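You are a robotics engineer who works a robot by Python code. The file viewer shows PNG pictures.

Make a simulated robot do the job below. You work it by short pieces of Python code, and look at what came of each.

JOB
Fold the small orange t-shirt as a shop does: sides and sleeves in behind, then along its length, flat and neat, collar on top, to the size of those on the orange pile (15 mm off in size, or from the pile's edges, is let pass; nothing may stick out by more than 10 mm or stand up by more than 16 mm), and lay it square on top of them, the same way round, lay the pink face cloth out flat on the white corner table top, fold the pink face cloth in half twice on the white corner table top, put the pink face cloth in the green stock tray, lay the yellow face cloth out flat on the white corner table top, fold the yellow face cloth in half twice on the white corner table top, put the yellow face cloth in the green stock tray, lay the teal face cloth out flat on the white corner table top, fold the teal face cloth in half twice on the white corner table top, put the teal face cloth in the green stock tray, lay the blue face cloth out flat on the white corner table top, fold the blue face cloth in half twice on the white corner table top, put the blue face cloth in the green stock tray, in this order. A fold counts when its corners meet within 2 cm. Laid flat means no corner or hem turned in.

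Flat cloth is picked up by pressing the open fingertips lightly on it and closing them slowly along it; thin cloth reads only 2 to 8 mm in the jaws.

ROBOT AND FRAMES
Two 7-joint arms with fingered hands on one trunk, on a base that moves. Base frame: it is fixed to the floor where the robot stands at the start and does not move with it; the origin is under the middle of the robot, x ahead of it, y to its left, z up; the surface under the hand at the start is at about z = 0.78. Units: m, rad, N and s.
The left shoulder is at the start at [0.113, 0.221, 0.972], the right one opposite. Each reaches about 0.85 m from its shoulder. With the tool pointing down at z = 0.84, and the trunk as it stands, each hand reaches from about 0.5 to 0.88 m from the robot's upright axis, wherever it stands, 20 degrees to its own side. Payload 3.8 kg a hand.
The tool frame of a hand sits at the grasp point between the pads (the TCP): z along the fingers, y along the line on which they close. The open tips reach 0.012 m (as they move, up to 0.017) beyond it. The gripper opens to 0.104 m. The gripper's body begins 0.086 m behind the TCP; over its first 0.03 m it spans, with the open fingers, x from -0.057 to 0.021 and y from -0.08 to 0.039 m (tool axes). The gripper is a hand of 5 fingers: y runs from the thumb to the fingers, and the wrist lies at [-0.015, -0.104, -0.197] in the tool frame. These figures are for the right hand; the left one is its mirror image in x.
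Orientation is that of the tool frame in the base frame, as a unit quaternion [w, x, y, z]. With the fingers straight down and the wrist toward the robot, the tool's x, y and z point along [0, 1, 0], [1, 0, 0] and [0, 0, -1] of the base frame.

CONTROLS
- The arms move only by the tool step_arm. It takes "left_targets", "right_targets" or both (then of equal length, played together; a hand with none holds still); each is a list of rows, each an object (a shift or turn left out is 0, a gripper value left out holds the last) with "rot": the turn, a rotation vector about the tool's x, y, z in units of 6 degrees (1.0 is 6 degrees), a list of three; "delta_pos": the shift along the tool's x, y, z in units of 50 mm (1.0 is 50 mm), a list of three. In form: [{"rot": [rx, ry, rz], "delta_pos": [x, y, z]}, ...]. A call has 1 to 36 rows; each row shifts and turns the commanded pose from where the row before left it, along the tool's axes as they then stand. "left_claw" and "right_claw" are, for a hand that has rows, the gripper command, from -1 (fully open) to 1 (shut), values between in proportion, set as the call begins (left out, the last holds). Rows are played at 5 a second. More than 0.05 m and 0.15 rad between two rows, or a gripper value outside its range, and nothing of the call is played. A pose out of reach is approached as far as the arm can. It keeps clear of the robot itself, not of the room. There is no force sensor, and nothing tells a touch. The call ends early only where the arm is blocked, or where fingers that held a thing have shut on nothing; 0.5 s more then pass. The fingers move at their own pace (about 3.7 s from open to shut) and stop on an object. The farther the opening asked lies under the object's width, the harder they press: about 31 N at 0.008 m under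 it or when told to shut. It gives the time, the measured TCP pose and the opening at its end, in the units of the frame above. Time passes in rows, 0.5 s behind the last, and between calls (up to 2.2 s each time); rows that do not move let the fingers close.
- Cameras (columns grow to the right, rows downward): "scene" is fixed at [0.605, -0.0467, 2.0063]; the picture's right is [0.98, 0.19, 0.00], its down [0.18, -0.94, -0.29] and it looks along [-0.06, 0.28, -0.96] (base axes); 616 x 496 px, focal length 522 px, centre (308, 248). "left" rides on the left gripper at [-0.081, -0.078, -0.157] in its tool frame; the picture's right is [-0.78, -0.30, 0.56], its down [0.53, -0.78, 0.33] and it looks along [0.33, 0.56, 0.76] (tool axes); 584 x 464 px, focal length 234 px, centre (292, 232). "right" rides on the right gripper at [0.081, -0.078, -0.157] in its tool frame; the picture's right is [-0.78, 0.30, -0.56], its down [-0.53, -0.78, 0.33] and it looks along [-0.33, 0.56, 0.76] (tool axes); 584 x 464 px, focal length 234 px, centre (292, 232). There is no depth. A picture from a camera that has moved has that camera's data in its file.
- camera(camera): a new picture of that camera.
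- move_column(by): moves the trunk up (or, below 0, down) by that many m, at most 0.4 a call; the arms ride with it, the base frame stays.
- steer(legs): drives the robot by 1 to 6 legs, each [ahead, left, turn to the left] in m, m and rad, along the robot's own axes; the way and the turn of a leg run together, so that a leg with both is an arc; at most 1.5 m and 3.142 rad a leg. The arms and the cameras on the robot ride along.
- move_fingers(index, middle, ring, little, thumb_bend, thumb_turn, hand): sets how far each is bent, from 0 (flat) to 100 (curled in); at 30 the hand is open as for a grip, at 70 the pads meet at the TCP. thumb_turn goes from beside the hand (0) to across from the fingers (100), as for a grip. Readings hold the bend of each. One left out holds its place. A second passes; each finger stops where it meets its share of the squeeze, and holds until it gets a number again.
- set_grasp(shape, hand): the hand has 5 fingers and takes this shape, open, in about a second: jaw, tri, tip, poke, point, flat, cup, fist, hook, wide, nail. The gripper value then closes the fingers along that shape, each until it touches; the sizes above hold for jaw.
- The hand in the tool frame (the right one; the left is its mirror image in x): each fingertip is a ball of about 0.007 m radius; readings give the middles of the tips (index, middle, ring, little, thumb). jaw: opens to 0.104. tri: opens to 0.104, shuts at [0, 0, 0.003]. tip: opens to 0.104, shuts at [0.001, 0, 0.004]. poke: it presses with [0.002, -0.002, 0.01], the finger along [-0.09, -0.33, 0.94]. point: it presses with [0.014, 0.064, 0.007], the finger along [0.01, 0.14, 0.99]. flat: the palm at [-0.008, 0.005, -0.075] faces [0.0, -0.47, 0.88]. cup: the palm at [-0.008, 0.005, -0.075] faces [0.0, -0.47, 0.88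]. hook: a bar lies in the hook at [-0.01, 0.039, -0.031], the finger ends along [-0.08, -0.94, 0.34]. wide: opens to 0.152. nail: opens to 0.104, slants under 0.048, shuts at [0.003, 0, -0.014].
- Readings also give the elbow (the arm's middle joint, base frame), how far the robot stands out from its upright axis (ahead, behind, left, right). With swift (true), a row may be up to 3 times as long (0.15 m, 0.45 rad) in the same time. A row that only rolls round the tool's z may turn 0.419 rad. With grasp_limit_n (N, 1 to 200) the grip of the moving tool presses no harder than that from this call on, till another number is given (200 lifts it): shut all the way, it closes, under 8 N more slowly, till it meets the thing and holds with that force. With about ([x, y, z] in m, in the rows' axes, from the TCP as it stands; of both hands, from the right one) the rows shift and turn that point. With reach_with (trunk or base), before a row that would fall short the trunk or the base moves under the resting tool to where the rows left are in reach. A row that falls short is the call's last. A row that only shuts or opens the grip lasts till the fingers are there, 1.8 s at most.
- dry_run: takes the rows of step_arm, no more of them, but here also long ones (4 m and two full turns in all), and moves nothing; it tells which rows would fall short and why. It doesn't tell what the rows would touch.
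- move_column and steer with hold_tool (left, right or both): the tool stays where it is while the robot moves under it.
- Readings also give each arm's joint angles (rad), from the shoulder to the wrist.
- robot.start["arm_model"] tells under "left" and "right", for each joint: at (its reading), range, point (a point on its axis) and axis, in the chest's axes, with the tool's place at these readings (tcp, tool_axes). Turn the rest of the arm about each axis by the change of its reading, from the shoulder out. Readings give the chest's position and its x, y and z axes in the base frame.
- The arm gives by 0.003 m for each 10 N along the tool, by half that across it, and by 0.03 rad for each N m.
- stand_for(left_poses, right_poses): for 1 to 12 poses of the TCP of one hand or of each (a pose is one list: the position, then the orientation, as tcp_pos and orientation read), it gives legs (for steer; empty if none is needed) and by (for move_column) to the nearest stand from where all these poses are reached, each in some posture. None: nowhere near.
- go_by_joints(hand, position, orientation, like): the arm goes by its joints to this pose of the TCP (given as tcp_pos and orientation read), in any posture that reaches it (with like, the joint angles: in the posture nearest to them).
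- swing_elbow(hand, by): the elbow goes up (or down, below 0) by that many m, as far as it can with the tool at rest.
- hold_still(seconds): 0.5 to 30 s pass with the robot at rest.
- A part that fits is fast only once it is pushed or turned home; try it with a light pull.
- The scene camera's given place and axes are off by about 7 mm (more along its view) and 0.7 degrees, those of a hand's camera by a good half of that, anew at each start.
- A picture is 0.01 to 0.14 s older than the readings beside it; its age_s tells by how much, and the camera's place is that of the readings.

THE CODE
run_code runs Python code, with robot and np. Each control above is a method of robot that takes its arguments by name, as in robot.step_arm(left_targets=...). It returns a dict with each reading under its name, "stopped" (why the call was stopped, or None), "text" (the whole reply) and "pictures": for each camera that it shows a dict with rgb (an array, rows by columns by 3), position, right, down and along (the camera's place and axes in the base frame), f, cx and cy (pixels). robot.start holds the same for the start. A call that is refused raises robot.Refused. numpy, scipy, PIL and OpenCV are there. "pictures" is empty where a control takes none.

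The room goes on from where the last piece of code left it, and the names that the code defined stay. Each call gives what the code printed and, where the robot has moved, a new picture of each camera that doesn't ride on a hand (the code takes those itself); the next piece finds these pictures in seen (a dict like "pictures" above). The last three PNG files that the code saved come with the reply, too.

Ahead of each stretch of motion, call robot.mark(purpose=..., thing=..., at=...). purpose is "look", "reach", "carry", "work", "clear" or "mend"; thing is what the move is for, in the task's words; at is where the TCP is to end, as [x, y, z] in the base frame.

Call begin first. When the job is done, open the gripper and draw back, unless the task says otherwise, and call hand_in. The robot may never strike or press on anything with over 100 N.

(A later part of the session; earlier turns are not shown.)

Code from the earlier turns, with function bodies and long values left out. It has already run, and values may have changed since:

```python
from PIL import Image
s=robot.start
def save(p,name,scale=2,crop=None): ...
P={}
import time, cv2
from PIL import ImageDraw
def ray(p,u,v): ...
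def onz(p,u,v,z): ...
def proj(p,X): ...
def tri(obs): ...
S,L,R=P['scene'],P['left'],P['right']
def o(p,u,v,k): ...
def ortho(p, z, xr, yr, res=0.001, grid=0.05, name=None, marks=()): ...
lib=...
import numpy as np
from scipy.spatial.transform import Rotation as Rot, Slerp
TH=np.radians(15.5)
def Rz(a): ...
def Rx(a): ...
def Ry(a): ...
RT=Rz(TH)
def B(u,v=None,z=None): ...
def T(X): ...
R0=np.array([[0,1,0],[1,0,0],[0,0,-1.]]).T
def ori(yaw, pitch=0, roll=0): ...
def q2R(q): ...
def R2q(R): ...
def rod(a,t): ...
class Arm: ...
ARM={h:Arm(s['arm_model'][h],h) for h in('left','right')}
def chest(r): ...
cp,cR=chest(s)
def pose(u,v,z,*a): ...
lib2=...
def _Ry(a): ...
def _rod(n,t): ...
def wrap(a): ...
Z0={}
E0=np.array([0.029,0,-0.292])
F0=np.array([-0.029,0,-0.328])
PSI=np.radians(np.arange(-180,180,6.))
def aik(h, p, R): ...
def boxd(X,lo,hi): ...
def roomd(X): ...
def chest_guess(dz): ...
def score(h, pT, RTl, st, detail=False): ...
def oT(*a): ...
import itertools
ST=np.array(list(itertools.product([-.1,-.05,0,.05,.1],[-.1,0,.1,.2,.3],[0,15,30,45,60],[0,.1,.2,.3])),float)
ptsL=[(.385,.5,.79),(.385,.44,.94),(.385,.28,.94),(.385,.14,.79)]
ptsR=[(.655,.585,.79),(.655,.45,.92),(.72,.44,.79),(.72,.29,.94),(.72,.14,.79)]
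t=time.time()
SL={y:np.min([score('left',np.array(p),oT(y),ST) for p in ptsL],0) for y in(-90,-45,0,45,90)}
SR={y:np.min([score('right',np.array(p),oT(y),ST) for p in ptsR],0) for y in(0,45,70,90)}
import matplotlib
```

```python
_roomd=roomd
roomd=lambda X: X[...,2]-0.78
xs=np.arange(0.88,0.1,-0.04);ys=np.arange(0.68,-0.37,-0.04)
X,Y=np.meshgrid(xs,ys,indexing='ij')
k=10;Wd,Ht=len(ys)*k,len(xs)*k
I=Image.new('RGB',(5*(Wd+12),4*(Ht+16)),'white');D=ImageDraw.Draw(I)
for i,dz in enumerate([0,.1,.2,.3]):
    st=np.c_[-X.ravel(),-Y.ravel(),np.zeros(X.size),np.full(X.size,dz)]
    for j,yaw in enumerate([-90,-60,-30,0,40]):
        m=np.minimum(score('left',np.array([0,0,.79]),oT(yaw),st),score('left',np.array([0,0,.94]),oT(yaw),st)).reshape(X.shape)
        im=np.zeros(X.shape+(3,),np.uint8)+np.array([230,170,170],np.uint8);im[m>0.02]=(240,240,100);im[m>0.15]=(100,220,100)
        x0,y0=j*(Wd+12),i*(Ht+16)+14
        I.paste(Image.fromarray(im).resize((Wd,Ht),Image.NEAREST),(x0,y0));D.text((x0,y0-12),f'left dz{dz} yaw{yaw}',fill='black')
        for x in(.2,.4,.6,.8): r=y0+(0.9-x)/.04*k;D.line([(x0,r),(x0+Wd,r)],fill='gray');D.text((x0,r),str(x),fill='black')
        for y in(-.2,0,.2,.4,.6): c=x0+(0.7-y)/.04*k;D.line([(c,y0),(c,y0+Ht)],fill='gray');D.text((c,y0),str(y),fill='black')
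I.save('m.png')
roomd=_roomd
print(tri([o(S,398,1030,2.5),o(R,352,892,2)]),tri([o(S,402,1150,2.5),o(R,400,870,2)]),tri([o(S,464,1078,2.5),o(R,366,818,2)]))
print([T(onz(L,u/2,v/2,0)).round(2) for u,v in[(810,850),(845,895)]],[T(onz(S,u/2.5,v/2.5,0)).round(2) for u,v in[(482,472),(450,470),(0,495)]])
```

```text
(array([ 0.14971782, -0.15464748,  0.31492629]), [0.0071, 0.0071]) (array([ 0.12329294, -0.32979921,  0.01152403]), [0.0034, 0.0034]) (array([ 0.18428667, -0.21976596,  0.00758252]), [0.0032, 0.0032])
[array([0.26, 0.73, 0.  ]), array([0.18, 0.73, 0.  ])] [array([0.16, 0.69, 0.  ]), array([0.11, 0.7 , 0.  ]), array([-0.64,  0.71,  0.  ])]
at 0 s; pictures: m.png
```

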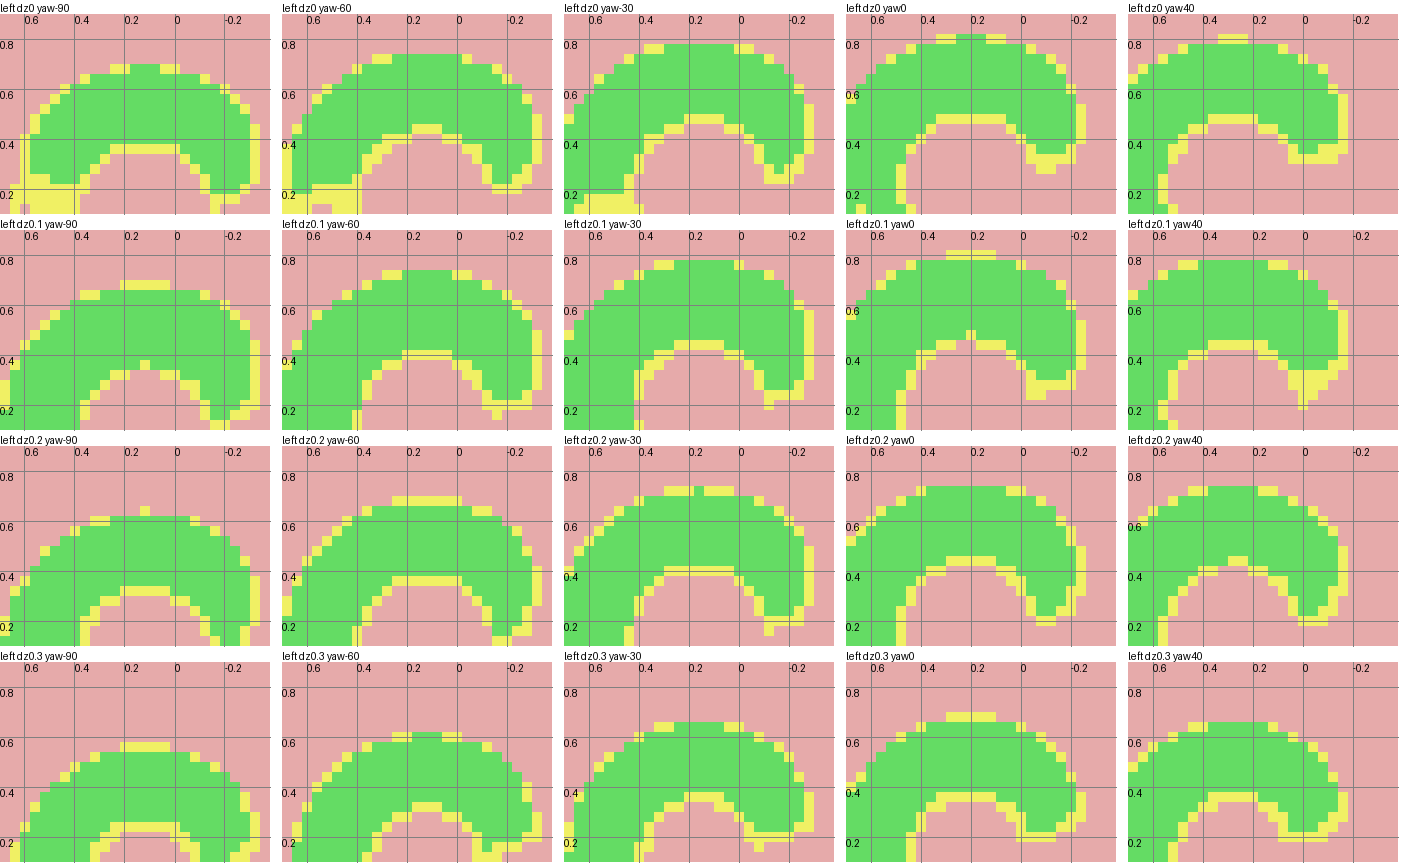

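```python
def vline(obs):
    A=[];b=[]
    for p,u,v in obs:
        o_,d=ray(p,u,v);n=np.array([-d[1],d[0]]);n/=np.linalg.norm(n);A.append(n);b.append(n@o_[:2])
    xy=np.linalg.lstsq(np.array(A),np.array(b),rcond=None)[0];return T(np.r_[xy,0])[:2].round(3)
print('upright',vline([o(S,830,1200,2.5),o(R,1100,300,2)]),vline([o(S,830,1150,2.5),o(R,900,385,2)]))
print('back upright',vline([o(S,1400,1170,2.5),o(R,800,150,2)]))
for nm,kw in dict(far=dict(right_poses=[pose(.93,-.215,1.04,0),pose(.74,-.215,.85,0)]),
  far2=dict(left_poses=[pose(.93,.4,.8,0)]),
  op1=dict(left_poses=[pose(.385,.5,.79,-45)],right_poses=[pose(.655,.585,.79,70)]),
  op1r=dict(right_poses=[pose(.655,.585,.79,70)]),
  op3=dict(left_poses=[pose(.565,.275,.79,-15)],right_poses=[pose(.565,.14,.79,15)])).items():
    r=robot.stand_for(**kw);print(nm,r['legs'],r['by'])
```

```text
upright [ 0.589 -0.281] [ 0.61  -0.312]
back upright [ 1.044 -0.358]
far [[0.15, 0.075, 0.0], [0.0, 0.0, 0.524]] 0.1
far2 [[0.075, 0.225, 0.0]] 0.0
op1 [[0.0, 0.225, 0.0], [0.0, 0.0, 1.047]] 0.0
op1r [[0.075, 0.375, 0.0], [0.0, 0.0, 0.262]] 0.0
op3 [[0.0, 0.075, 0.0]] 0.0
at 0 s; pictures: scene
```

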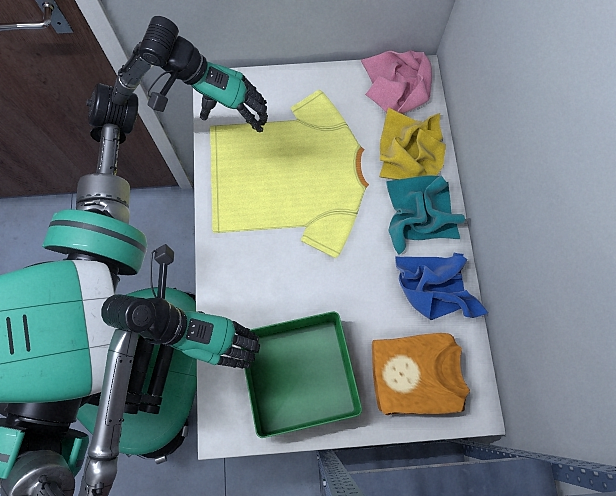

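```python
lib3=r'''
from scipy.interpolate import PchipInterpolator, CubicSpline
import pickle
HS=('left','right')
CMD={};LAST={};LOG=[];PICS=[]
def meas(h,r=None):
    r=r or LAST;return np.array(r[h+'_tcp_pos']),q2R(r[h+'_orientation'])
def upd(r,reset=False):
    LAST.update({k:v for k,v in r.items() if k not in('pictures',)});LOG.append({k:v for k,v in r.items() if k not in('pictures','text')})
    if reset or r.get('stopped'):
        for h in HS: CMD[h]=meas(h)
    if r.get('stopped'): print('STOPPED:',r['stopped'])
    return r
def ypr(R):
    M=RT.T@R@R0.T;y,ro,p=Rot.from_matrix(M).as_euler('ZXY',degrees=True);return np.round([y,-p,ro],1)
def show(full=False):
    for h in HS:
        p,R=meas(h);print(h,'T',T(p).round(4),'ypr',ypr(R),'err',(1000*T(p-CMD[h][0])).round(1),'open',LAST[h+'_opening'],'elb',T(LAST[h+'_elbow']).round(2),'q',np.round(LAST[h+'_joint angles'],2))
        if full: print('   ',LAST[h+'_bend'],LAST[h+'_fingertips'])
    b=LAST['robot x, y, heading'];c,cR=chest(LAST)
    print('t',LAST['clock'],'base',T([b[0],b[1],0])[:2].round(3),round(np.degrees(b[2]-TH),1),'chest',T(c).round(3),'pitch',round(np.degrees(np.arcsin(-cR[2,0])),1),LAST['trunk travel left (down, up)'])
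def W(u,v,z,yaw,pitch=0,roll=0): return (B(u,v,z),ori(yaw,pitch,roll))
def sample(way,speed=0.2,wspeed=0.6,n=None,lin=False,ease=True):
    # way: {hand:[(p,R),...]} equal lengths; returns {hand:[(p,R)...]} rows at 5 Hz
    hs=list(way);full={h:[CMD[h]]+list(way[h]) for h in hs};m=len(full[hs[0]])
    dt=np.zeros(m-1)
    for h in hs:
        f=full[h];assert len(f)==m
        for i in range(m-1):
            dt[i]=max(dt[i],np.linalg.norm(f[i+1][0]-f[i][0])/speed,Rot.from_matrix(f[i][1].T@f[i+1][1]).magnitude()/wspeed,1e-3)
    tt=np.r_[0,np.cumsum(dt)]
    N=n or max(1,int(np.ceil(tt[-1]*5*(1.15 if ease else 1))))
    while True:
        x=np.arange(1,N+1)/N
        if ease and N>4:
            w=np.minimum(1,np.minimum(np.arange(1,N+1),np.arange(N,0,-1))/2.6);x=np.cumsum(w)/w.sum()
        ts=np.clip(x*tt[-1],0,tt[-1]);out={};ok=True
        for h in hs:
            f=full[h];Pp=np.array([T(a[0]) for a in f])
            ps=np.array([np.interp(ts,tt,Pp[:,k]) for k in range(3)]).T if (lin or m==2) else PchipInterpolator(tt,Pp)(ts)
            Rs=Slerp(tt,Rot.from_matrix(np.array([a[1] for a in f])))(ts).as_matrix()
            out[h]=[(RT@p,R) for p,R in zip(ps,Rs)]
            pr=CMD[h]
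            for a in out[h]:
                if np.linalg.norm(a[0]-pr[0])>0.049 or Rot.from_matrix(pr[1].T@a[1]).magnitude()>0.147: ok=False
                pr=a
        if ok: return out
        N+=1
def torows(start,seq):
    rows=[];p,R=start
    for p2,R2 in seq:
        rows.append(dict(delta_pos=[float(x) for x in R.T@(p2-p)/0.05],rot=[float(x) for x in Rot.from_matrix(R.T@R2).as_rotvec()/np.radians(6)]));p,R=p2,R2
    return rows
def claw(op): return float(np.clip(1-2*op/0.104,-1,1))
def play(seq,op=None,**kw):
    op=op or {};hs=list(seq);N=len(seq[hs[0]]);r=None
    for a in range(0,N,36):
        args=dict(kw)
        for h in hs:
            args[h+'_targets']=torows(CMD[h],seq[h][a:a+36])
            if h in op and a==0: args[h+'_claw']=claw(op[h])
        r=robot.step_arm(**args)
        for h in hs: CMD[h]=seq[h][a:a+36][-1]
        upd(r)
        if r.get('stopped'): break
    return r
def dry(seq):
    for h in seq:
        N=len(seq[h])
    idx=list(range(N)) if N<=36 else sorted(set(np.linspace(0,N-1,36).round().astype(int)))
    r=robot.dry_run(**{h+'_targets':torows(CMD[h],[seq[h][i] for i in idx]) for h in seq});print('DRY',N,r['text']);return r
def go(left=None,right=None,op=None,test=False,kw={},**k):
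    way={h:w for h,w in(('left',left),('right',right)) if w};seq=sample(way,**k)
    return dry(seq) if test else play(seq,op,**kw)
def mark(purpose,thing,at): robot.mark(purpose=purpose,thing=thing,at=[float(x) for x in (at[0] if isinstance(at,tuple) else at)])
def cam(c):
    r=robot.camera(camera=c);p=dict(r['pictures'][c]);p['name']=c;p['state']=dict(LAST);PICS.append(p);return p
def leg(u,v,hd):
    b=LAST['robot x, y, heading'];d=Rz(-b[2])@(B(u,v,0)-np.array([b[0],b[1],0]));a=wrap(np.radians(hd)+TH-b[2])
    return d,a
'''
open('lib3.py','w').write(lib3);exec(lib3)
upd(robot.start,True)
for c in P: P[c]=dict(P[c]);P[c]['name']=c;P[c]['state']=dict(LAST);PICS.append(P[c])
mark('reach','small orange t-shirt',B(.385,.5,.85))
r=upd(robot.move_column(by=0.17,hold_tool='both'),True);print(r['text']);show()
```

```text
clock: 3.2
left_tcp_pos: [0.3434, 0.4908, 1.0578]
left_orientation: [-0.002, 0.705, 0.71, -0.001]
left_opening: 0.1036
left_shape: jaw
left_bend: [30.0, 30.0, 30.0, 30.0, 30.0, 97.0]
left_fingertips: [[-0.0064, 0.0576, 0.0031], [0.0096, 0.0592, 0.0041], [0.028, 0.0594, -0.0002], [0.0435, 0.0561, -0.0185], [-0.0001, -0.0592, 0.0023]]
left_joint angles: [-1.161, 1.065, 1.646, 2.124, 1.588, -1.288, 0.054]
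left_elbow: [-0.0679, 0.4911, 1.1389]
right_tcp_pos: [0.4272, 0.0572, 1.0518]
right_orientation: [-0.002, 0.706, 0.708, -0.005]
right_opening: 0.1036
right_shape: jaw
right_bend: [30.0, 30.0, 30.0, 30.0, 30.0, 97.0]
right_fingertips: [[0.0063, 0.0584, 0.0031], [-0.0119, 0.059, 0.0039], [-0.0271, 0.059, -0.0002], [-0.0429, 0.0573, -0.0192], [-0.0004, -0.0594, 0.0024]]
right_joint angles: [2.232, 0.297, -1.799, 1.969, -1.752, 1.372, -1.447]
right_elbow: [0.293, -0.2789, 1.3139]
trunk travel left (down, up): [-0.247, 0.209]
robot x, y, heading: [-0.004, -0.003, 0.001]
stands out: [0.5, 0.32, 0.55, 0.34]
chest position: [0.0037, 0.0001, 1.175]
chest axes: [[0.9933, -0.0001, -0.1159], [0.0001, 1.0, -0.0002], [0.1159, 0.0001, 0.9933]]
left T [0.4621 0.3812 1.0578] ypr [-15.1  -0.2   0.1] err [0. 0. 0.] open 0.1036 elb [0.07 0.49 1.14] q [-1.16  1.06  1.65  2.12  1.59 -1.29  0.05]
right T [ 0.4269 -0.059   1.0518] ypr [-15.3  -0.6  -0.2] err [0. 0. 0.] open 0.1036 elb [ 0.21 -0.35  1.31] q [ 2.23  0.3  -1.8   1.97 -1.75  1.37 -1.45]
t 3.2 base [-0.005 -0.002] -15.4 chest [ 4.000e-03 -1.000e-03  1.175e+00] pitch 6.7 [-0.247, 0.209]
at 3 s; pictures: scene
```

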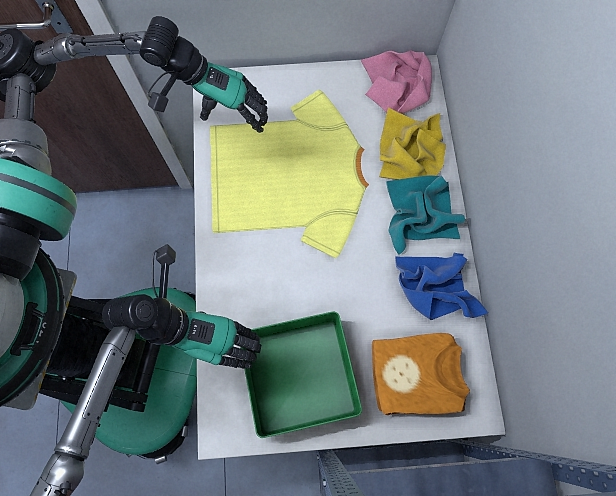

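```python
def chest_guess(dz):
    k=dz/0.17;return np.array([0.08-0.072*k,0,0.986+0.189*k]),Ry(np.radians(21.4-14.7*k))
ST=np.array(list(itertools.product([.05,.08,.11,.14,.17],[0,.05,.1,.15,.2,.25],[25,35,45,55,65],[.17])),float)
ptsL=[(.39,.49,.79),(.39,.43,.79),(.39,.28,.94),(.39,.15,.79),(.39,.15,.87)]
ptsR=[(.645,.565,.79),(.645,.45,.92),(.715,.43,.79),(.715,.29,.94),(.715,.15,.79)]
SL={y:np.min([score('left',np.array(p),oT(y),ST) for p in ptsL],0) for y in(-90,-75,-60,-45)}
SR={y:np.min([score('right',np.array(p),oT(y),ST) for p in ptsR],0) for y in(60,75,90)}
for a in SL:
    for b in SR:
        m=np.minimum(SL[a],SR[b]);k=np.argsort(-m)[:4];print(a,b,[(ST[i,:3].tolist(),float(round(m[i],2))) for i in k])
def post(h,p,ang,st,top=6):
    sc,q,Ew,mg,cl,body,sl=score(h,np.array(p,float),oT(*ang),np.array([st],float),True)
    ok=np.where(sc[0]>0.03)[0];print(h,p,ang,'slack',sl.round(3),'n',len(ok))
    for k in ok[np.linspace(0,len(ok)-1,min(top,len(ok))).astype(int)] if len(ok) else []: print('   ',k,q[0,k].round(2),'elb',Ew[0,k].round(2),'mg',mg[0,k].round(2),'cl',cl[0,k].round(2))
st=(.14,.12,50,.17)
for p in (ptsL[0],ptsL[2],ptsL[3]): post('left',p,(-75,),st,4)
for p in (ptsR[0],ptsR[4]): post('right',p,(85,),st,4)
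```

```text
-90 60 [([0.14, 0.2, 45.0], 0.23), ([0.17, 0.2, 45.0], 0.23), ([0.14, 0.15, 35.0], 0.23), ([0.08, 0.2, 35.0], 0.23)]
-90 75 [([0.14, 0.2, 45.0], 0.23), ([0.17, 0.2, 45.0], 0.23), ([0.11, 0.15, 45.0], 0.23), ([0.08, 0.15, 45.0], 0.23)]
-90 90 [([0.14, 0.2, 45.0], 0.23), ([0.17, 0.2, 45.0], 0.23), ([0.11, 0.15, 45.0], 0.23), ([0.11, 0.15, 55.0], 0.23)]
-75 60 [([0.05, 0.25, 35.0], 0.23), ([0.08, 0.15, 45.0], 0.23), ([0.08, 0.2, 45.0], 0.23), ([0.14, 0.2, 45.0], 0.23)]
-75 75 [([0.05, 0.25, 35.0], 0.23), ([0.08, 0.15, 45.0], 0.23), ([0.08, 0.2, 45.0], 0.23), ([0.14, 0.2, 45.0], 0.23)]
-75 90 [([0.08, 0.2, 45.0], 0.23), ([0.14, 0.2, 35.0], 0.23), ([0.14, 0.25, 35.0], 0.23), ([0.14, 0.2, 45.0], 0.23)]
-60 60 [([0.08, 0.25, 35.0], 0.26), ([0.08, 0.2, 35.0], 0.26), ([0.08, 0.15, 55.0], 0.26), ([0.08, 0.2, 45.0], 0.26)]
-60 75 [([0.08, 0.25, 35.0], 0.26), ([0.08, 0.15, 55.0], 0.26), ([0.08, 0.2, 45.0], 0.26), ([0.11, 0.25, 35.0], 0.26)]
-60 90 [([0.08, 0.25, 35.0], 0.26), ([0.08, 0.15, 55.0], 0.26), ([0.08, 0.2, 45.0], 0.26), ([0.14, 0.15, 45.0], 0.26)]
-45 60 [([0.08, 0.2, 35.0], 0.28), ([0.08, 0.2, 45.0], 0.28), ([0.08, 0.25, 35.0], 0.28), ([0.11, 0.1, 55.0], 0.28)]
-45 75 [([0.08, 0.25, 35.0], 0.27), ([0.11, 0.15, 55.0], 0.27), ([0.17, 0.05, 55.0], 0.27), ([0.11, 0.1, 65.0], 0.27)]
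-45 90 [([0.14, 0.15, 55.0], 0.29), ([0.11, 0.15, 55.0], 0.29), ([0.11, 0.1, 65.0], 0.29), ([0.11, 0.2, 45.0], 0.29)]
left (0.39, 0.49, 0.79) (-75,) slack [0.11] n 43
    32 [ 0.6   0.03 -0.32  1.4   0.85 -1.96 -1.63] elb [0.1  0.42 0.92] mg 0.04 cl 0.05
    46 [ 1.44  0.54 -1.75  1.4   2.09 -1.13 -1.55] elb [0.07 0.58 1.1 ] mg 0.77 cl 0.05
    99 [ 0.9   0.43 -0.94  1.4  -1.66  1.56  1.69] elb [0.06 0.52 0.99] mg 0.45 cl 0.05
    113 [ 1.89  0.28 -2.49  1.4  -0.22  0.87  1.17] elb [0.13 0.56 1.21] mg 0.08 cl 0.05
left (0.39, 0.28, 0.94) (-75,) slack [0.235] n 48
    34 [ 0.64 -0.   -0.75  1.99  1.12 -1.95 -0.79] elb [0.12 0.41 0.93] mg 0.05 cl 0.18
    49 [ 1.97  0.36 -1.92  1.99  2.25 -0.77 -0.93] elb [0.12 0.56 1.24] mg 0.52 cl 0.07
    103 [ 1.37  0.41 -1.38  1.99 -1.41  1.22  2.45] elb [0.1  0.56 1.09] mg 0.52 cl 0.06
    119 [ 2.68 -0.21 -2.52  1.99  0.77  0.71  0.96] elb [0.17 0.38 1.39] mg 0.05 cl 0.24
left (0.39, 0.15, 0.79) (-75,) slack [0.202] n 39
    35 [ 0.5   0.05 -1.21  1.85  0.88 -1.47 -0.8 ] elb [0.09 0.38 0.9 ] mg 0.46 cl 0.14
    47 [ 1.53  0.02 -2.    1.85  1.56 -0.6  -0.44] elb [0.2  0.5  1.11] mg 0.42 cl 0.12
    101 [ 1.02  0.14 -1.61  1.85 -1.92  1.06  2.58] elb [0.14 0.48 0.99] mg 0.42 cl 0.14
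    114 [ 2.04 -0.33 -2.33  1.85 -0.01  0.14  1.58] elb [0.26 0.42 1.24] mg 0.07 cl 0.16
right (0.645, 0.565, 0.79) (85,) slack [0.049] n 43
    7 [ 1.76  0.26 -2.46  0.99  2.49 -0.3  -0.37] elb [0.57 0.2  1.17] mg 0.1 cl 0.16
    21 [ 1.05  0.34 -0.92  0.99  0.98 -0.9  -0.2 ] elb [0.55 0.15 1.02] mg 0.74 cl 0.12
    35 [ 0.88 -0.32  0.41  0.99 -0.05 -1.19 -0.83] elb [0.42 0.23 0.99] mg 0.08 cl 0.14
    90 [ 0.84 -0.06 -0.06  0.99 -2.81  1.16  2.57] elb [0.46 0.19 0.97] mg 0.05 cl 0.13
right (0.715, 0.15, 0.79) (85,) slack [0.199] n 84
    14 [-0.98  1.36  0.63  1.84  1.82 -0.6  -0.79] elb [ 0.54 -0.19  1.13] mg 0.17 cl 0.06
    52 [ 1.9   0.04  2.3   1.84 -1.18 -1.33 -2.61] elb [0.55 0.21 1.21] mg 0.26 cl 0.06
    114 [2.03 0.16 2.41 1.84 1.84 1.18 0.48] elb [0.57 0.18 1.24] mg 0.16 cl 0.06
    194 [ 2.16  1.78 -2.51  1.84 -1.32  0.6   2.36] elb [ 0.54 -0.19  1.13] mg 0.05 cl 0.06
at 3 s; pictures: none, as the robot has not moved
```

```python
def rel(a,l,z,yaw,pitch=0,roll=0):
    b=LAST['robot x, y, heading'];p=np.array([b[0],b[1],0])+Rz(b[2])@np.array([a,l,z]);return (p,ori(yaw+np.degrees(b[2]-TH),pitch,roll))
wl=[rel(.43,.30,1.02,-55),rel(.44,.04,.97,-115)];wr=[rel(.47,-.11,1.02,18),rel(.50,-.23,.98,38)]
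go(wl,wr,test=True,speed=.25,wspeed=.68);
```

```text
DRY 18 right hand would fall short: row 17, 18 (row 17: joint 7 at its end (1 is at the shoulder); short by 0.006 m and 0.017 rad; another posture of the arm reaches the last pose; with reach_with the robot looks for a place from which the rows are in reach)
left fingertips at the last pose, as now bent (base frame): [[0.406, -0.014, 0.971], [0.421, -0.022, 0.97], [0.436, -0.03, 0.974], [0.451, -0.033, 0.993], [0.461, 0.09, 0.972]]
right fingertips at the last pose, as now bent (base frame): [[0.538, -0.192, 0.979], [0.549, -0.205, 0.978], [0.56, -0.219, 0.982], [0.567, -0.232, 1.001], [0.45, -0.269, 0.979]]
at 3 s; pictures: scene
```

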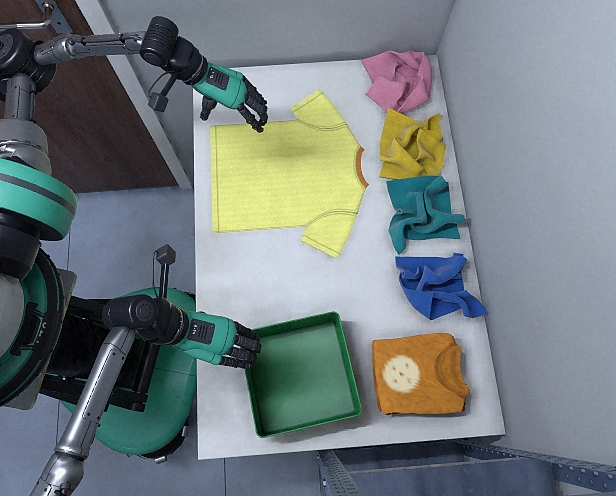

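```python
def sols(h,pose_,like=None):
    c,cR=chest(LAST);q,mg,El,Wr,sl=aik(h,(cR.T@(pose_[0]-c))[None],(cR.T@pose_[1])[None]);ok=mg[0]>0.05
    return q[0][ok],mg[0][ok],T(El[0][ok]@cR.T+c),sl[0]
def pts_arm(h,q):
    c,cR=chest(LAST);p,Rm,ps,ax=ARM[h].fk(q);sg=-1 if h=='left' else 1
    loc=np.array([[0,0,0],[0,.065,0],[0,-.065,0],[-.05*sg,.06,-.02],[.081*sg,-.078,-.157]])
    return T(np.r_[ps[[3,5]],p+loc@Rm.T]@cR.T+c)
tg=rel(.50,-.23,.98,38);q,mg,El,sl=sols('right',tg)
for a,b_,c_ in zip(q,mg,El):
    if a[5]<0 and b_>.4: print(a.round(2),round(b_,2),c_.round(2))
qq=q[np.linalg.norm(q-np.array([.6,.8,-.6,1.7,1,-1.2,0]),axis=1).argmin()];print(qq)
q0=np.array(LAST['right_joint angles'])
for f in np.linspace(0,1,9):
    X=pts_arm('right',q0+(qq-q0)*f);print(round(f,2),X[2].round(2),X[0].round(2),roomd(X).min().round(3))
```

```text
[ 2.11  1.27 -2.02  1.98  1.65 -0.83  0.02] 0.53 [ 0.01 -0.51  1.2 ]
[ 1.8   1.29 -1.68  1.98  1.58 -0.92  0.03] 0.53 [ 0.01 -0.52  1.18]
[ 1.47  1.28 -1.31  1.98  1.52 -1.    0.03] 0.53 [ 0.01 -0.52  1.15]
[ 1.19  1.25 -0.99  1.98  1.46 -1.08  0.02] 0.53 [ 0.02 -0.51  1.13]
[ 0.99  1.19 -0.75  1.98  1.4  -1.16  0.  ] 0.53 [ 0.02 -0.51  1.1 ]
[ 0.85  1.12 -0.57  1.98  1.34 -1.24 -0.01] 0.53 [ 0.02 -0.5   1.08]
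[ 0.76  1.03 -0.44  1.98  1.29 -1.32 -0.03] 0.53 [ 0.03 -0.49  1.06]
[ 0.69  0.95 -0.34  1.98  1.23 -1.4  -0.06] 0.53 [ 0.04 -0.48  1.04]
[ 0.65  0.86 -0.25  1.98  1.17 -1.48 -0.09] 0.53 [ 0.04 -0.47  1.02]
[ 0.62  0.77 -0.18  1.98  1.11 -1.55 -0.13] 0.45 [ 0.05 -0.45  1.  ]
[-0.45  2.16  0.38  1.98  2.02 -0.51 -0.12] 0.41 [ 0.03 -0.48  1.3 ]
[-0.52  2.07  0.49  1.98  1.9  -0.59 -0.06] 0.49 [ 0.02 -0.49  1.28]
[-0.64  1.99  0.64  1.98  1.81 -0.67 -0.02] 0.52 [ 0.02 -0.5   1.25]
[ 0.69275541  0.95004538 -0.33767812  1.97877634  1.22775079 -1.40248317
 -0.06040714]
0.0 [ 0.43 -0.06  1.05] [ 0.21 -0.35  1.31] 0.161
0.12 [0.36 0.06 1.08] [ 0.22 -0.37  1.27] 0.146
0.25 [0.34 0.11 1.19] [ 0.22 -0.4   1.22] 0.251
0.38 [0.4  0.07 1.32] [ 0.2  -0.42  1.17] 0.246
0.5 [ 0.49 -0.05  1.37] [ 0.18 -0.44  1.13] 0.179
0.62 [ 0.57 -0.19  1.31] [ 0.15 -0.45  1.09] 0.073
0.75 [ 0.58 -0.3   1.19] [ 0.12 -0.46  1.06] 0.025
0.88 [ 0.52 -0.35  1.06] [ 0.08 -0.47  1.04] 0.0
1.0 [ 0.42 -0.36  0.98] [ 0.04 -0.48  1.04] 0.088
at 3 s; pictures: none, as the robot has not moved
```

```python
def onv(p,u,v,vv):
    o_,d=ray(p,u,v);o_=T(o_);d=T(d);return o_+d*(vv-o_[1])/d[1]
print('handle',onv(S,50,14,.71).round(2),onv(S,5,28,.65).round(2))
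tg=rel(.47,-.02,1.02,30);q,mg,El,sl=sols('right',tg)
for like in([1.0,.5,-1,1.8,1,-1.2,0],[1.5,.5,-1.5,1.8,1.3,-1,0.3]):
    qq=q[np.linalg.norm(q-np.array(like),axis=1).argmin()];print(qq.round(2))
    for f in np.linspace(0,1,9):
        X=pts_arm('right',q0+(qq-q0)*f);print(round(f,2),X[2].round(2),X[0].round(2),roomd(X).min().round(3))
```

```text
handle [0.04 0.71 1.  ] [-0.04  0.65  1.03]
[ 1.17  0.55 -0.88  2.07  0.9  -1.6   0.64]
0.0 [ 0.43 -0.06  1.05] [ 0.21 -0.35  1.31] 0.161
0.12 [0.36 0.06 1.06] [ 0.22 -0.36  1.28] 0.133
0.25 [0.32 0.14 1.15] [ 0.23 -0.37  1.25] 0.232
0.38 [0.35 0.15 1.26] [ 0.23 -0.38  1.21] 0.334
0.5 [0.43 0.1  1.33] [ 0.23 -0.39  1.18] 0.31
0.62 [0.51 0.02 1.31] [ 0.22 -0.4   1.15] 0.279
0.75 [ 0.55 -0.06  1.22] [ 0.21 -0.41  1.12] 0.21
0.88 [ 0.53 -0.11  1.11] [ 0.19 -0.41  1.09] 0.191
1.0 [ 0.44 -0.15  1.02] [ 0.17 -0.42  1.06] 0.13
[ 1.71  0.74 -1.45  2.07  1.17 -1.24  0.86]
0.0 [ 0.43 -0.06  1.05] [ 0.21 -0.35  1.31] 0.161
0.12 [0.37 0.03 1.05] [ 0.21 -0.36  1.3 ] 0.128
0.25 [0.35 0.1  1.11] [ 0.21 -0.38  1.28] 0.179
0.38 [0.37 0.12 1.19] [ 0.2  -0.39  1.26] 0.275
0.5 [0.44 0.09 1.25] [ 0.2  -0.41  1.24] 0.279
0.62 [0.5  0.03 1.24] [ 0.19 -0.42  1.23] 0.257
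0.75 [ 0.54 -0.05  1.18] [ 0.18 -0.43  1.21] 0.219
0.88 [ 0.52 -0.11  1.09] [ 0.17 -0.45  1.19] 0.179
1.0 [ 0.44 -0.15  1.02] [ 0.16 -0.46  1.18] 0.13
at 3 s; pictures: none, as the robot has not moved
```

```python
def gbj(h,tg,like):
    r=robot.go_by_joints(hand=h,position=[float(x) for x in tg[0]],orientation=R2q(tg[1]),like=[float(x) for x in like]);upd(r);CMD[h]=tg if not r.get('stopped') else meas(h);return r
mark('reach','small orange t-shirt',B(.645,.565,.85))
gbj('right',tg,[1.5,.65,-1.25,2.07,1.1,-1.35,.8]);show()
wl=[rel(.44,.28,1.02,-60),rel(.44,.04,.97,-115)];wr=[rel(.49,-.13,1.0,34),rel(.50,-.22,.98,38)]
go(wl,wr,test=True,speed=.25,wspeed=.68);
```

```text
left T [0.4625 0.3812 1.0587] ypr [-15.1  -0.1   0.1] err [ 0.4 -0.   0.9] open 0.1036 elb [0.07 0.49 1.14] q [-1.16  1.06  1.65  2.12  1.59 -1.29  0.06]
right T [ 0.4426 -0.146   1.0198] ypr [14.8 -0.1  0.1] err [-0.5  0.3 -0.2] open 0.1038 elb [ 0.17 -0.45  1.13] q [ 1.46  0.7  -1.19  2.07  1.07 -1.4   0.78]
t 7.5 base [-0.005 -0.002] -15.4 chest [ 4.000e-03 -1.000e-03  1.176e+00] pitch 6.6 [-0.247, 0.209]
DRY 18 every row is in reach
left fingertips at the last pose, as now bent (base frame): [[0.406, -0.014, 0.971], [0.421, -0.022, 0.97], [0.436, -0.03, 0.974], [0.451, -0.033, 0.993], [0.461, 0.09, 0.972]]
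right fingertips at the last pose, as now bent (base frame): [[0.538, -0.182, 0.977], [0.549, -0.195, 0.976], [0.56, -0.208, 0.98], [0.567, -0.221, 0.999], [0.45, -0.259, 0.978]]
at 8 s; pictures: scene
```

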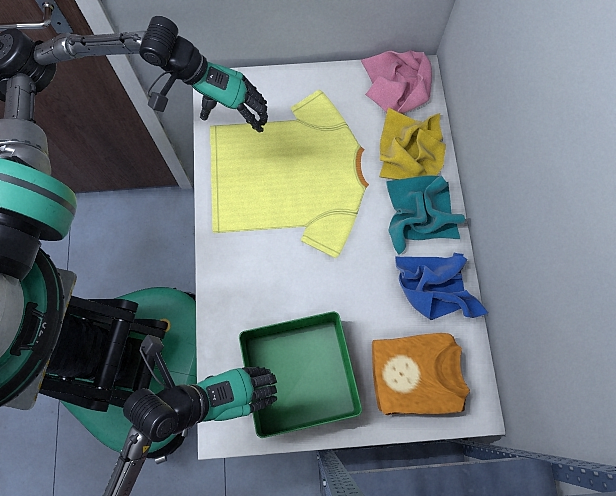

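```python
S1=cam('scene');R1=cam('right')
go(wl,wr,speed=.25,wspeed=.68,op={'left':.04,'right':.04});show(True)
S2=cam('scene');L2=cam('left');R2=cam('right')
save(R1,'a.png',1.5);save(L2,'b.png',1.5);save(R2,'c.png',1.5)
```

```text
left T [ 0.4301 -0.0814  0.9733] ypr [-130.5    0.3    0.2] err [ 0.1 -1.   3.3] open 0.0406 elb [0.37 0.28 1.24] q [-1.11  2.52  1.13  1.68  2.48 -1.06 -1.3 ]
    [55.0, 55.0, 55.0, 54.0, 54.0, 100.0] [[-0.0049, 0.0263, 0.003], [0.0113, 0.0267, 0.0037], [0.0277, 0.0275, 0.0003], [0.042, 0.0301, -0.0125], [-0.0001, -0.0286, 0.0029]]
right T [ 0.4188 -0.3469  0.9797] ypr [22.4  0.3 -0. ] err [ 0.2  0.  -0.3] open 0.0393 elb [ 0.02 -0.51  1.13] q [ 1.26  1.24 -1.07  2.    1.45 -1.06  0.06]
    [55.0, 55.0, 54.0, 54.0, 55.0, 100.0] [[0.006, 0.0263, 0.0044], [-0.0109, 0.0269, 0.0043], [-0.0269, 0.0274, 0.0003], [-0.0423, 0.0295, -0.0121], [-0.0004, -0.0277, 0.0029]]
t 11.7 base [-0.005 -0.002] -15.4 chest [ 4.000e-03 -1.000e-03  1.174e+00] pitch 6.7 [-0.247, 0.209]
at 12 s; pictures: scene, a.png, b.png, c.png
```

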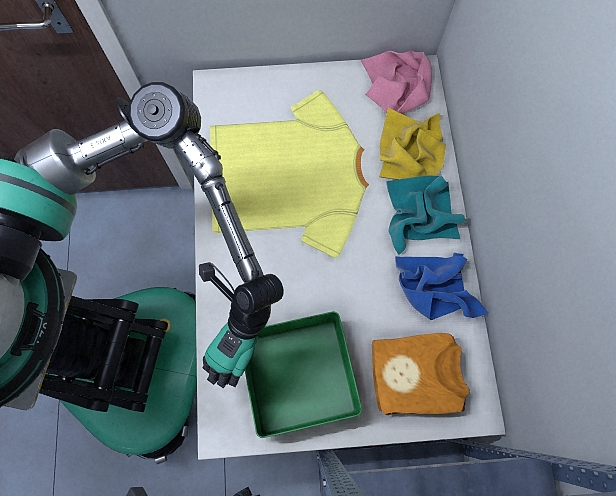

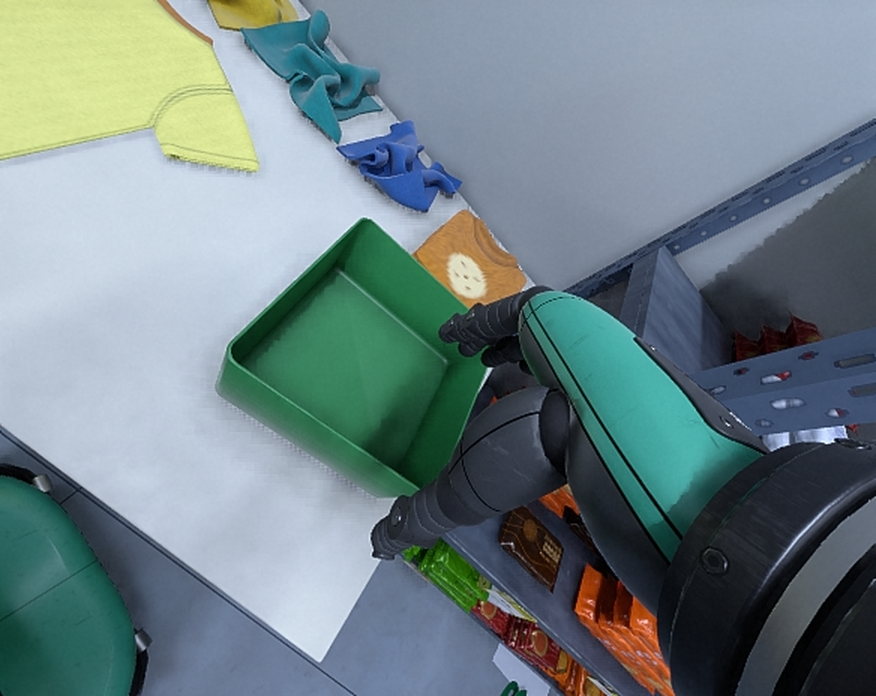

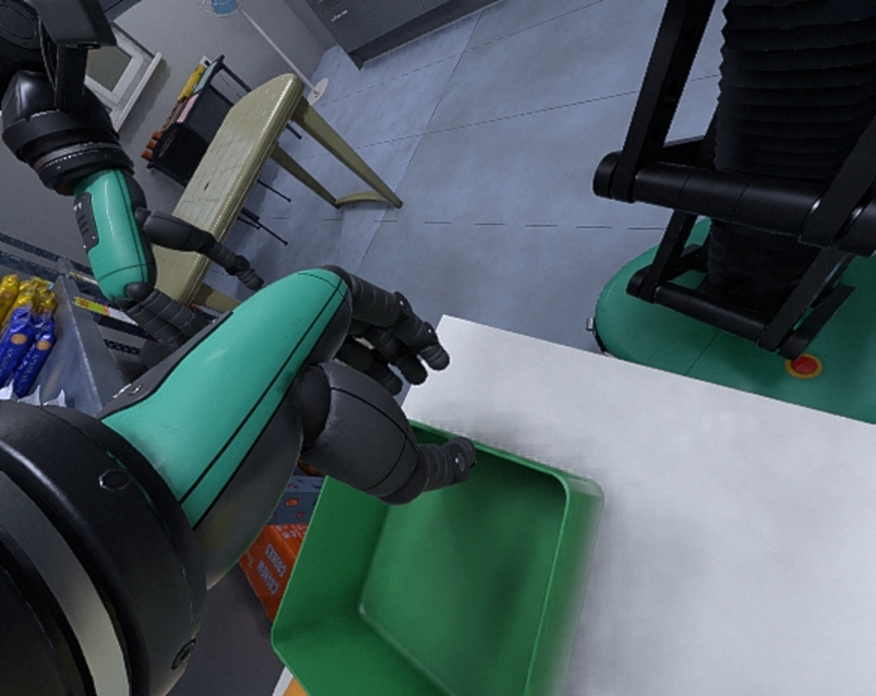

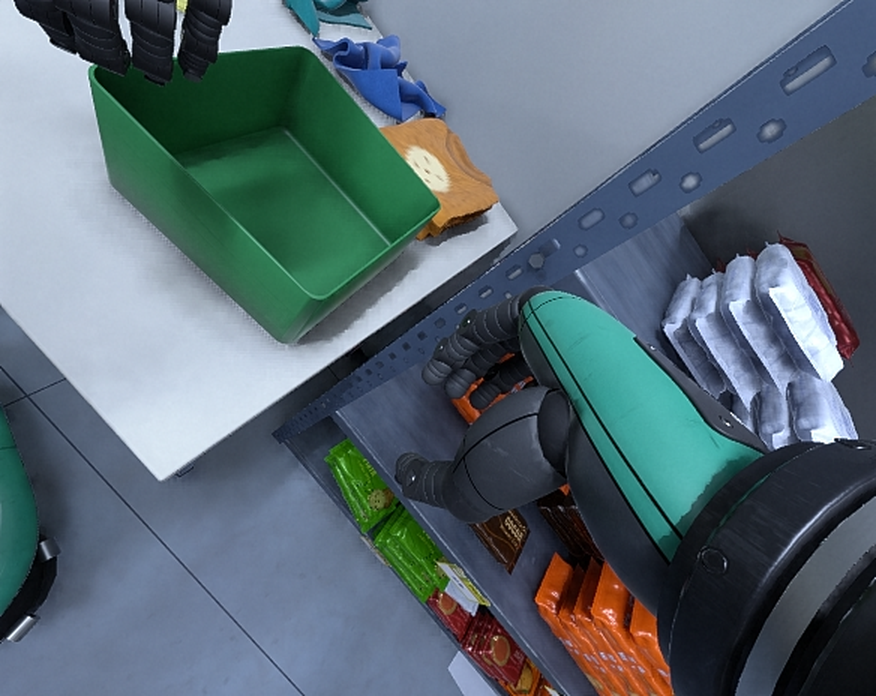

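```python
tg=rel(.44,.04,.97,-115);q,mg,El,sl=sols('left',tg);q0=np.array(LAST['left_joint angles'])
for like in([1.0,.2,-1.3,1.7,1.6,-1.3,-1.2],[1.6,.5,-1.7,1.7,2.2,-1.1,-1.3]):
    qq=q[np.linalg.norm(q-np.array(like),axis=1).argmin()];print(qq.round(2))
    for f in np.linspace(0,1,9):
        X=pts_arm('left',q0+(qq-q0)*f);print(round(f,2),X[2].round(2),X[0].round(2),roomd(X).min().round(3))
```

```text
[ 1.27  0.59 -1.04  1.67  1.8  -1.53 -1.  ]
0.0 [ 0.43 -0.08  0.97] [0.37 0.28 1.24] 0.084
0.12 [0.52 0.06 1.01] [0.33 0.35 1.28] 0.105
0.25 [0.55 0.19 1.03] [0.27 0.42 1.27] 0.17
0.38 [0.54 0.27 1.01] [0.23 0.46 1.23] 0.224
0.5 [0.52 0.28 0.97] [0.21 0.47 1.17] 0.191
0.62 [0.51 0.22 0.93] [0.22 0.46 1.1 ] 0.146
0.75 [0.5  0.12 0.92] [0.27 0.41 1.05] 0.065
0.88 [0.47 0.01 0.94] [0.32 0.35 1.05] 0.052
1.0 [ 0.43 -0.08  0.97] [0.37 0.27 1.08] 0.08
[ 1.76  0.68 -1.67  1.67  2.21 -1.2  -1.15]
0.0 [ 0.43 -0.08  0.97] [0.37 0.28 1.24] 0.084
0.12 [0.53 0.06 1.01] [0.32 0.35 1.29] 0.109
0.25 [0.56 0.19 1.03] [0.26 0.42 1.29] 0.18
0.38 [0.55 0.26 1.02] [0.22 0.46 1.24] 0.228
0.5 [0.53 0.25 0.98] [0.21 0.48 1.18] 0.189
0.62 [0.52 0.17 0.95] [0.24 0.46 1.12] 0.127
0.75 [0.5  0.06 0.96] [0.29 0.41 1.1 ] 0.08
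0.88 [ 0.46 -0.04  0.97] [0.35 0.35 1.12] 0.061
1.0 [ 0.43 -0.08  0.97] [0.38 0.29 1.19] 0.08
at 12 s; pictures: none, as the robot has not moved
```

```python
tg=W(.43,.38,.93,-70);q,mg,El,sl=sols('left',tg)
for a,b_,c_ in zip(q,mg,El):
    if a[5]<0 and b_>.15 and a[0]>-0.3 and a[1]<1.57: print(a.round(2),round(b_,2),c_.round(2))
qq=q[np.linalg.norm(q-np.array([.3,1.1,-.2,1.7,1.5,-1.5,-.9]),axis=1).argmin()];print(qq.round(2))
for f in np.linspace(0,1,7):
    X=pts_arm('left',q0+(qq-q0)*f);print(round(f,2),X[2].round(2),X[0].round(2),roomd(X).min().round(3))
```

```text
[ 2.78  0.51  2.23  1.86 -2.34 -1.07 -2.54] 0.19 [0.27 0.32 1.38]
[ 2.7   0.45  2.21  1.86 -2.24 -1.13 -2.59] 0.26 [0.28 0.31 1.37]
[ 2.62  0.4   2.19  1.86 -2.15 -1.2  -2.64] 0.34 [0.3  0.29 1.37]
[ 2.55  0.35  2.16  1.86 -2.07 -1.26 -2.69] 0.31 [0.31 0.27 1.36]
[ 2.47  0.31  2.13  1.86 -1.99 -1.34 -2.72] 0.28 [0.33 0.25 1.35]
[ 2.39  0.26  2.09  1.86 -1.92 -1.41 -2.75] 0.25 [0.34 0.24 1.34]
[ 2.31  0.22  2.05  1.86 -1.84 -1.48 -2.78] 0.22 [0.35 0.22 1.32]
[ 2.23  0.18  2.01  1.86 -1.78 -1.56 -2.8 ] 0.2 [0.36 0.21 1.3 ]
[ 2.15  0.14  1.97  1.86 -1.71 -1.64 -2.81] 0.19 [0.37 0.2  1.29]
[ 2.07  0.11  1.92  1.86 -1.64 -1.72 -2.82] 0.18 [0.38 0.19 1.27]
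[ 1.98  0.08  1.87  1.86 -1.57 -1.8  -2.82] 0.18 [0.38 0.18 1.25]
[-0.2   0.78  0.88  1.86  1.52 -1.85 -1.08] 0.15 [0.12 0.43 0.98]
[-0.3   0.83  0.9   1.86  1.59 -1.77 -1.08] 0.23 [0.11 0.44 1.  ]
[-0.2   0.78  0.88  1.86  1.52 -1.85 -1.08]
0.0 [ 0.43 -0.08  0.97] [0.37 0.28 1.24] 0.084
0.17 [0.5  0.04 1.02] [0.33 0.36 1.25] 0.118
0.33 [0.53 0.16 1.05] [0.28 0.43 1.24] 0.17
0.5 [0.53 0.27 1.05] [0.22 0.47 1.19] 0.221
0.67 [0.5  0.35 1.03] [0.17 0.48 1.13] 0.206
0.83 [0.46 0.39 0.99] [0.14 0.47 1.05] 0.2
1.0 [0.43 0.38 0.93] [0.12 0.43 0.98] 0.15
at 12 s; pictures: none, as the robot has not moved
```

```python
tg=W(.45,.37,.92,-70)
mark('reach','small orange t-shirt',tg)
gbj('left',tg,[0.0,.85,.6,1.8,1.5,-1.7,-1.0]);show()
S3=cam('scene');L3=cam('left')
d,a=leg(.11,.15,47);print(d,a)
def arc(d,a):
    # leg whose arc ends at displacement d (robot axes) with turn a
    if abs(a)<1e-4: return [float(d[0]),float(d[1]),0.]
    V=np.array([[np.sin(a),-(1-np.cos(a))],[1-np.cos(a),np.sin(a)]])/a;x=np.linalg.solve(V,d[:2]);return [float(x[0]),float(x[1]),float(a)]
print(arc(d,a));save(L3,'a.png',1.5)
```

```text
left T [0.4502 0.3698 0.9197] ypr [-70.1  -0.1   0.1] err [ 0.2 -0.2 -0.3] open 0.0406 elb [0.13 0.43 0.99] q [-0.17  0.81  0.79  1.82  1.51 -1.79 -1.08]
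right T [ 0.4186 -0.347   0.9797] ypr [22.4  0.3 -0. ] err [-0.   0.  -0.3] open 0.0393 elb [ 0.02 -0.51  1.13] q [ 1.26  1.24 -1.08  1.99  1.45 -1.06  0.06]
t 15.2 base [-0.005 -0.002] -15.4 chest [ 3.000e-03 -1.000e-03  1.176e+00] pitch 6.6 [-0.247, 0.209]
[0.0701905  0.17687069 0.        ] 1.0898307824964562
[0.15948123887882232, 0.1207599237358164, 1.0898307824964562]
at 15 s; pictures: scene, a.png
```

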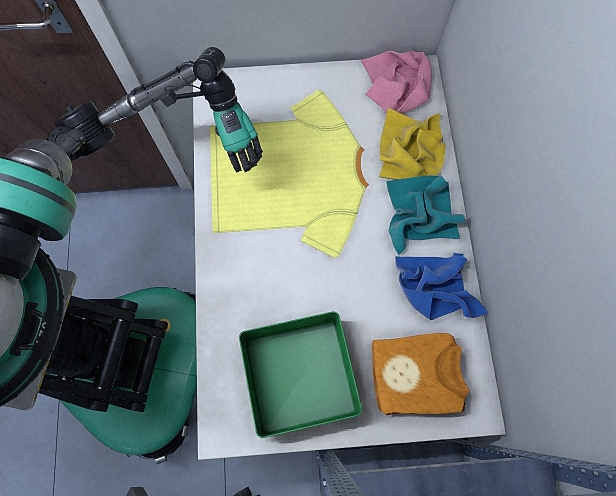

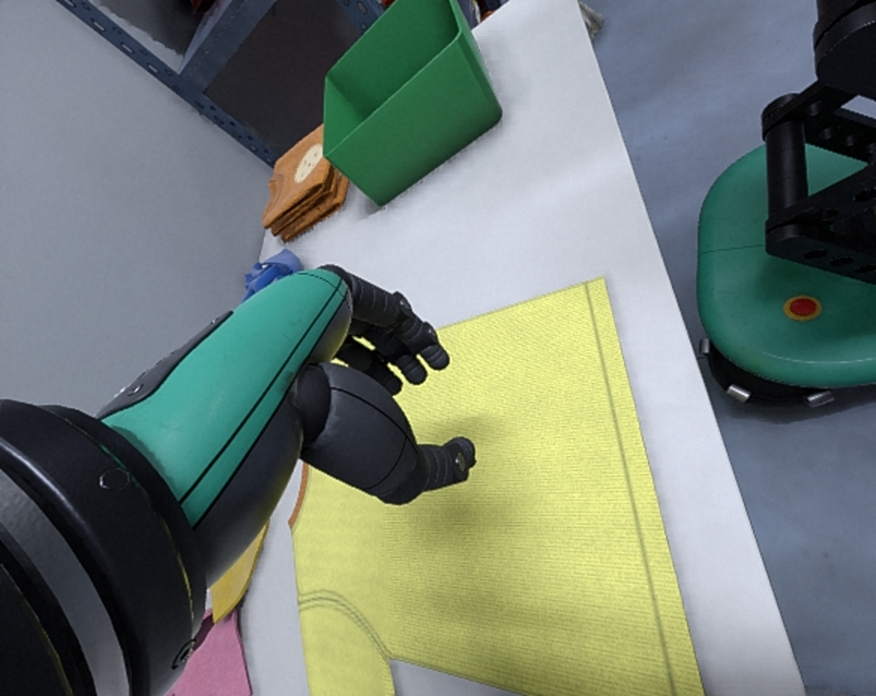

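```python
print('knee R',tri([o(L2,612,175,1.5),o(S2,108,405,1)]),tri([o(L2,612,175,1.5),o(S2,137,405,1)]))
print('knee R2',tri([o(L3,783,105,1.5),o(L2,612,175,1.5)]))
print('knee L',tri([o(L3,785,242,1.5),o(S3,130,310,1)]))
save(S3,'a.png',4,(0,250,220,480))
```

```text
knee R (array([ 0.13374135, -0.12760919,  0.73902745]), [0.0156, 0.0156]) (array([ 0.19785108, -0.09799448,  0.79797627]), [0.0392, 0.0392])
knee R2 (array([ 0.09344127, -0.1258889 ,  0.59190672]), [0.0902, 0.0902])
knee L (array([0.09145019, 0.12389747, 0.50855763]), [0.0419, 0.0419])
at 15 s; pictures: a.png
```

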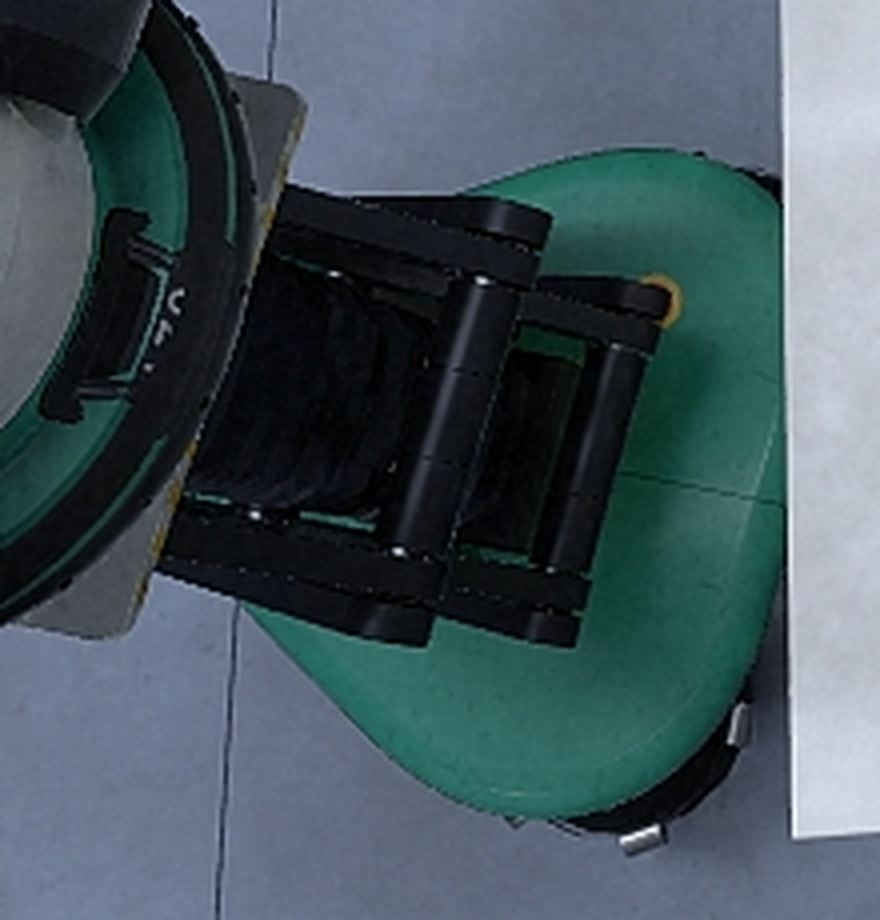

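```python
d,a=leg(.035,.085,17);lg=arc(d,a);print(d,a,lg)
r=upd(robot.steer(legs=[lg],hold_tool='left'),True);show();print(r['stands out'])
```

```text
[0.01520606 0.09424677 0.        ] 0.566232006898157 [0.041480361311050984, 0.08741002852937695, 0.566232006898157]
left T [0.4515 0.3684 0.9195] ypr [-70.3  -0.1  -0.1] err [0. 0. 0.] open 0.0406 elb [0.13 0.51 0.98] q [ 0.73  0.59 -0.39  1.74  1.36 -1.67 -0.88]
right T [0.5799 0.0162 0.9795] ypr [54.7  0.1  0. ] err [0. 0. 0.] open 0.0393 elb [ 0.33 -0.34  1.14] q [ 1.26  1.24 -1.08  2.    1.45 -1.06  0.06]
t 20.7 base [0.043 0.089] 16.4 chest [0.044 0.088 1.176] pitch 6.6 [-0.248, 0.209]
[0.57, 0.38, 0.45, 0.56]
at 21 s; pictures: scene
```

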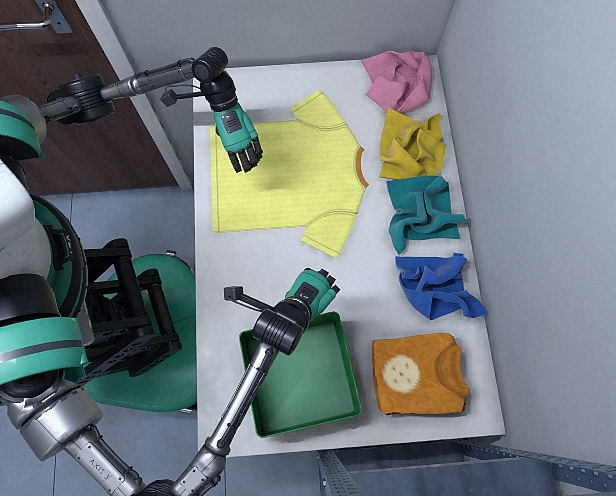

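```python
S4=cam('scene');R4=cam('right')
d,a=leg(.087,.165,45.5);lg=arc(d,a)
r=upd(robot.steer(legs=[lg],hold_tool='left'),True);show()
S5=cam('scene');R5=cam('right');L5=cam('left')
save(R4,'a.png',1.5);save(R5,'b.png',1.5)
```

```text
left T [0.452  0.3696 0.9191] ypr [-70.2  -0.1  -0.2] err [0. 0. 0.] open 0.0406 elb [0.13 0.51 0.99] q [ 0.96  0.02 -0.84  1.5   1.24 -1.66 -0.9 ]
right T [0.59   0.3649 0.9796] ypr [83.8  0.1 -0. ] err [0. 0. 0.] open 0.0393 elb [ 0.54 -0.06  1.14] q [ 1.26  1.24 -1.08  2.    1.45 -1.06  0.06]
t 25.4 base [0.089 0.163] 46.0 chest [0.087 0.167 1.176] pitch 6.6 [-0.248, 0.209]
at 25 s; pictures: scene, a.png, b.png
```

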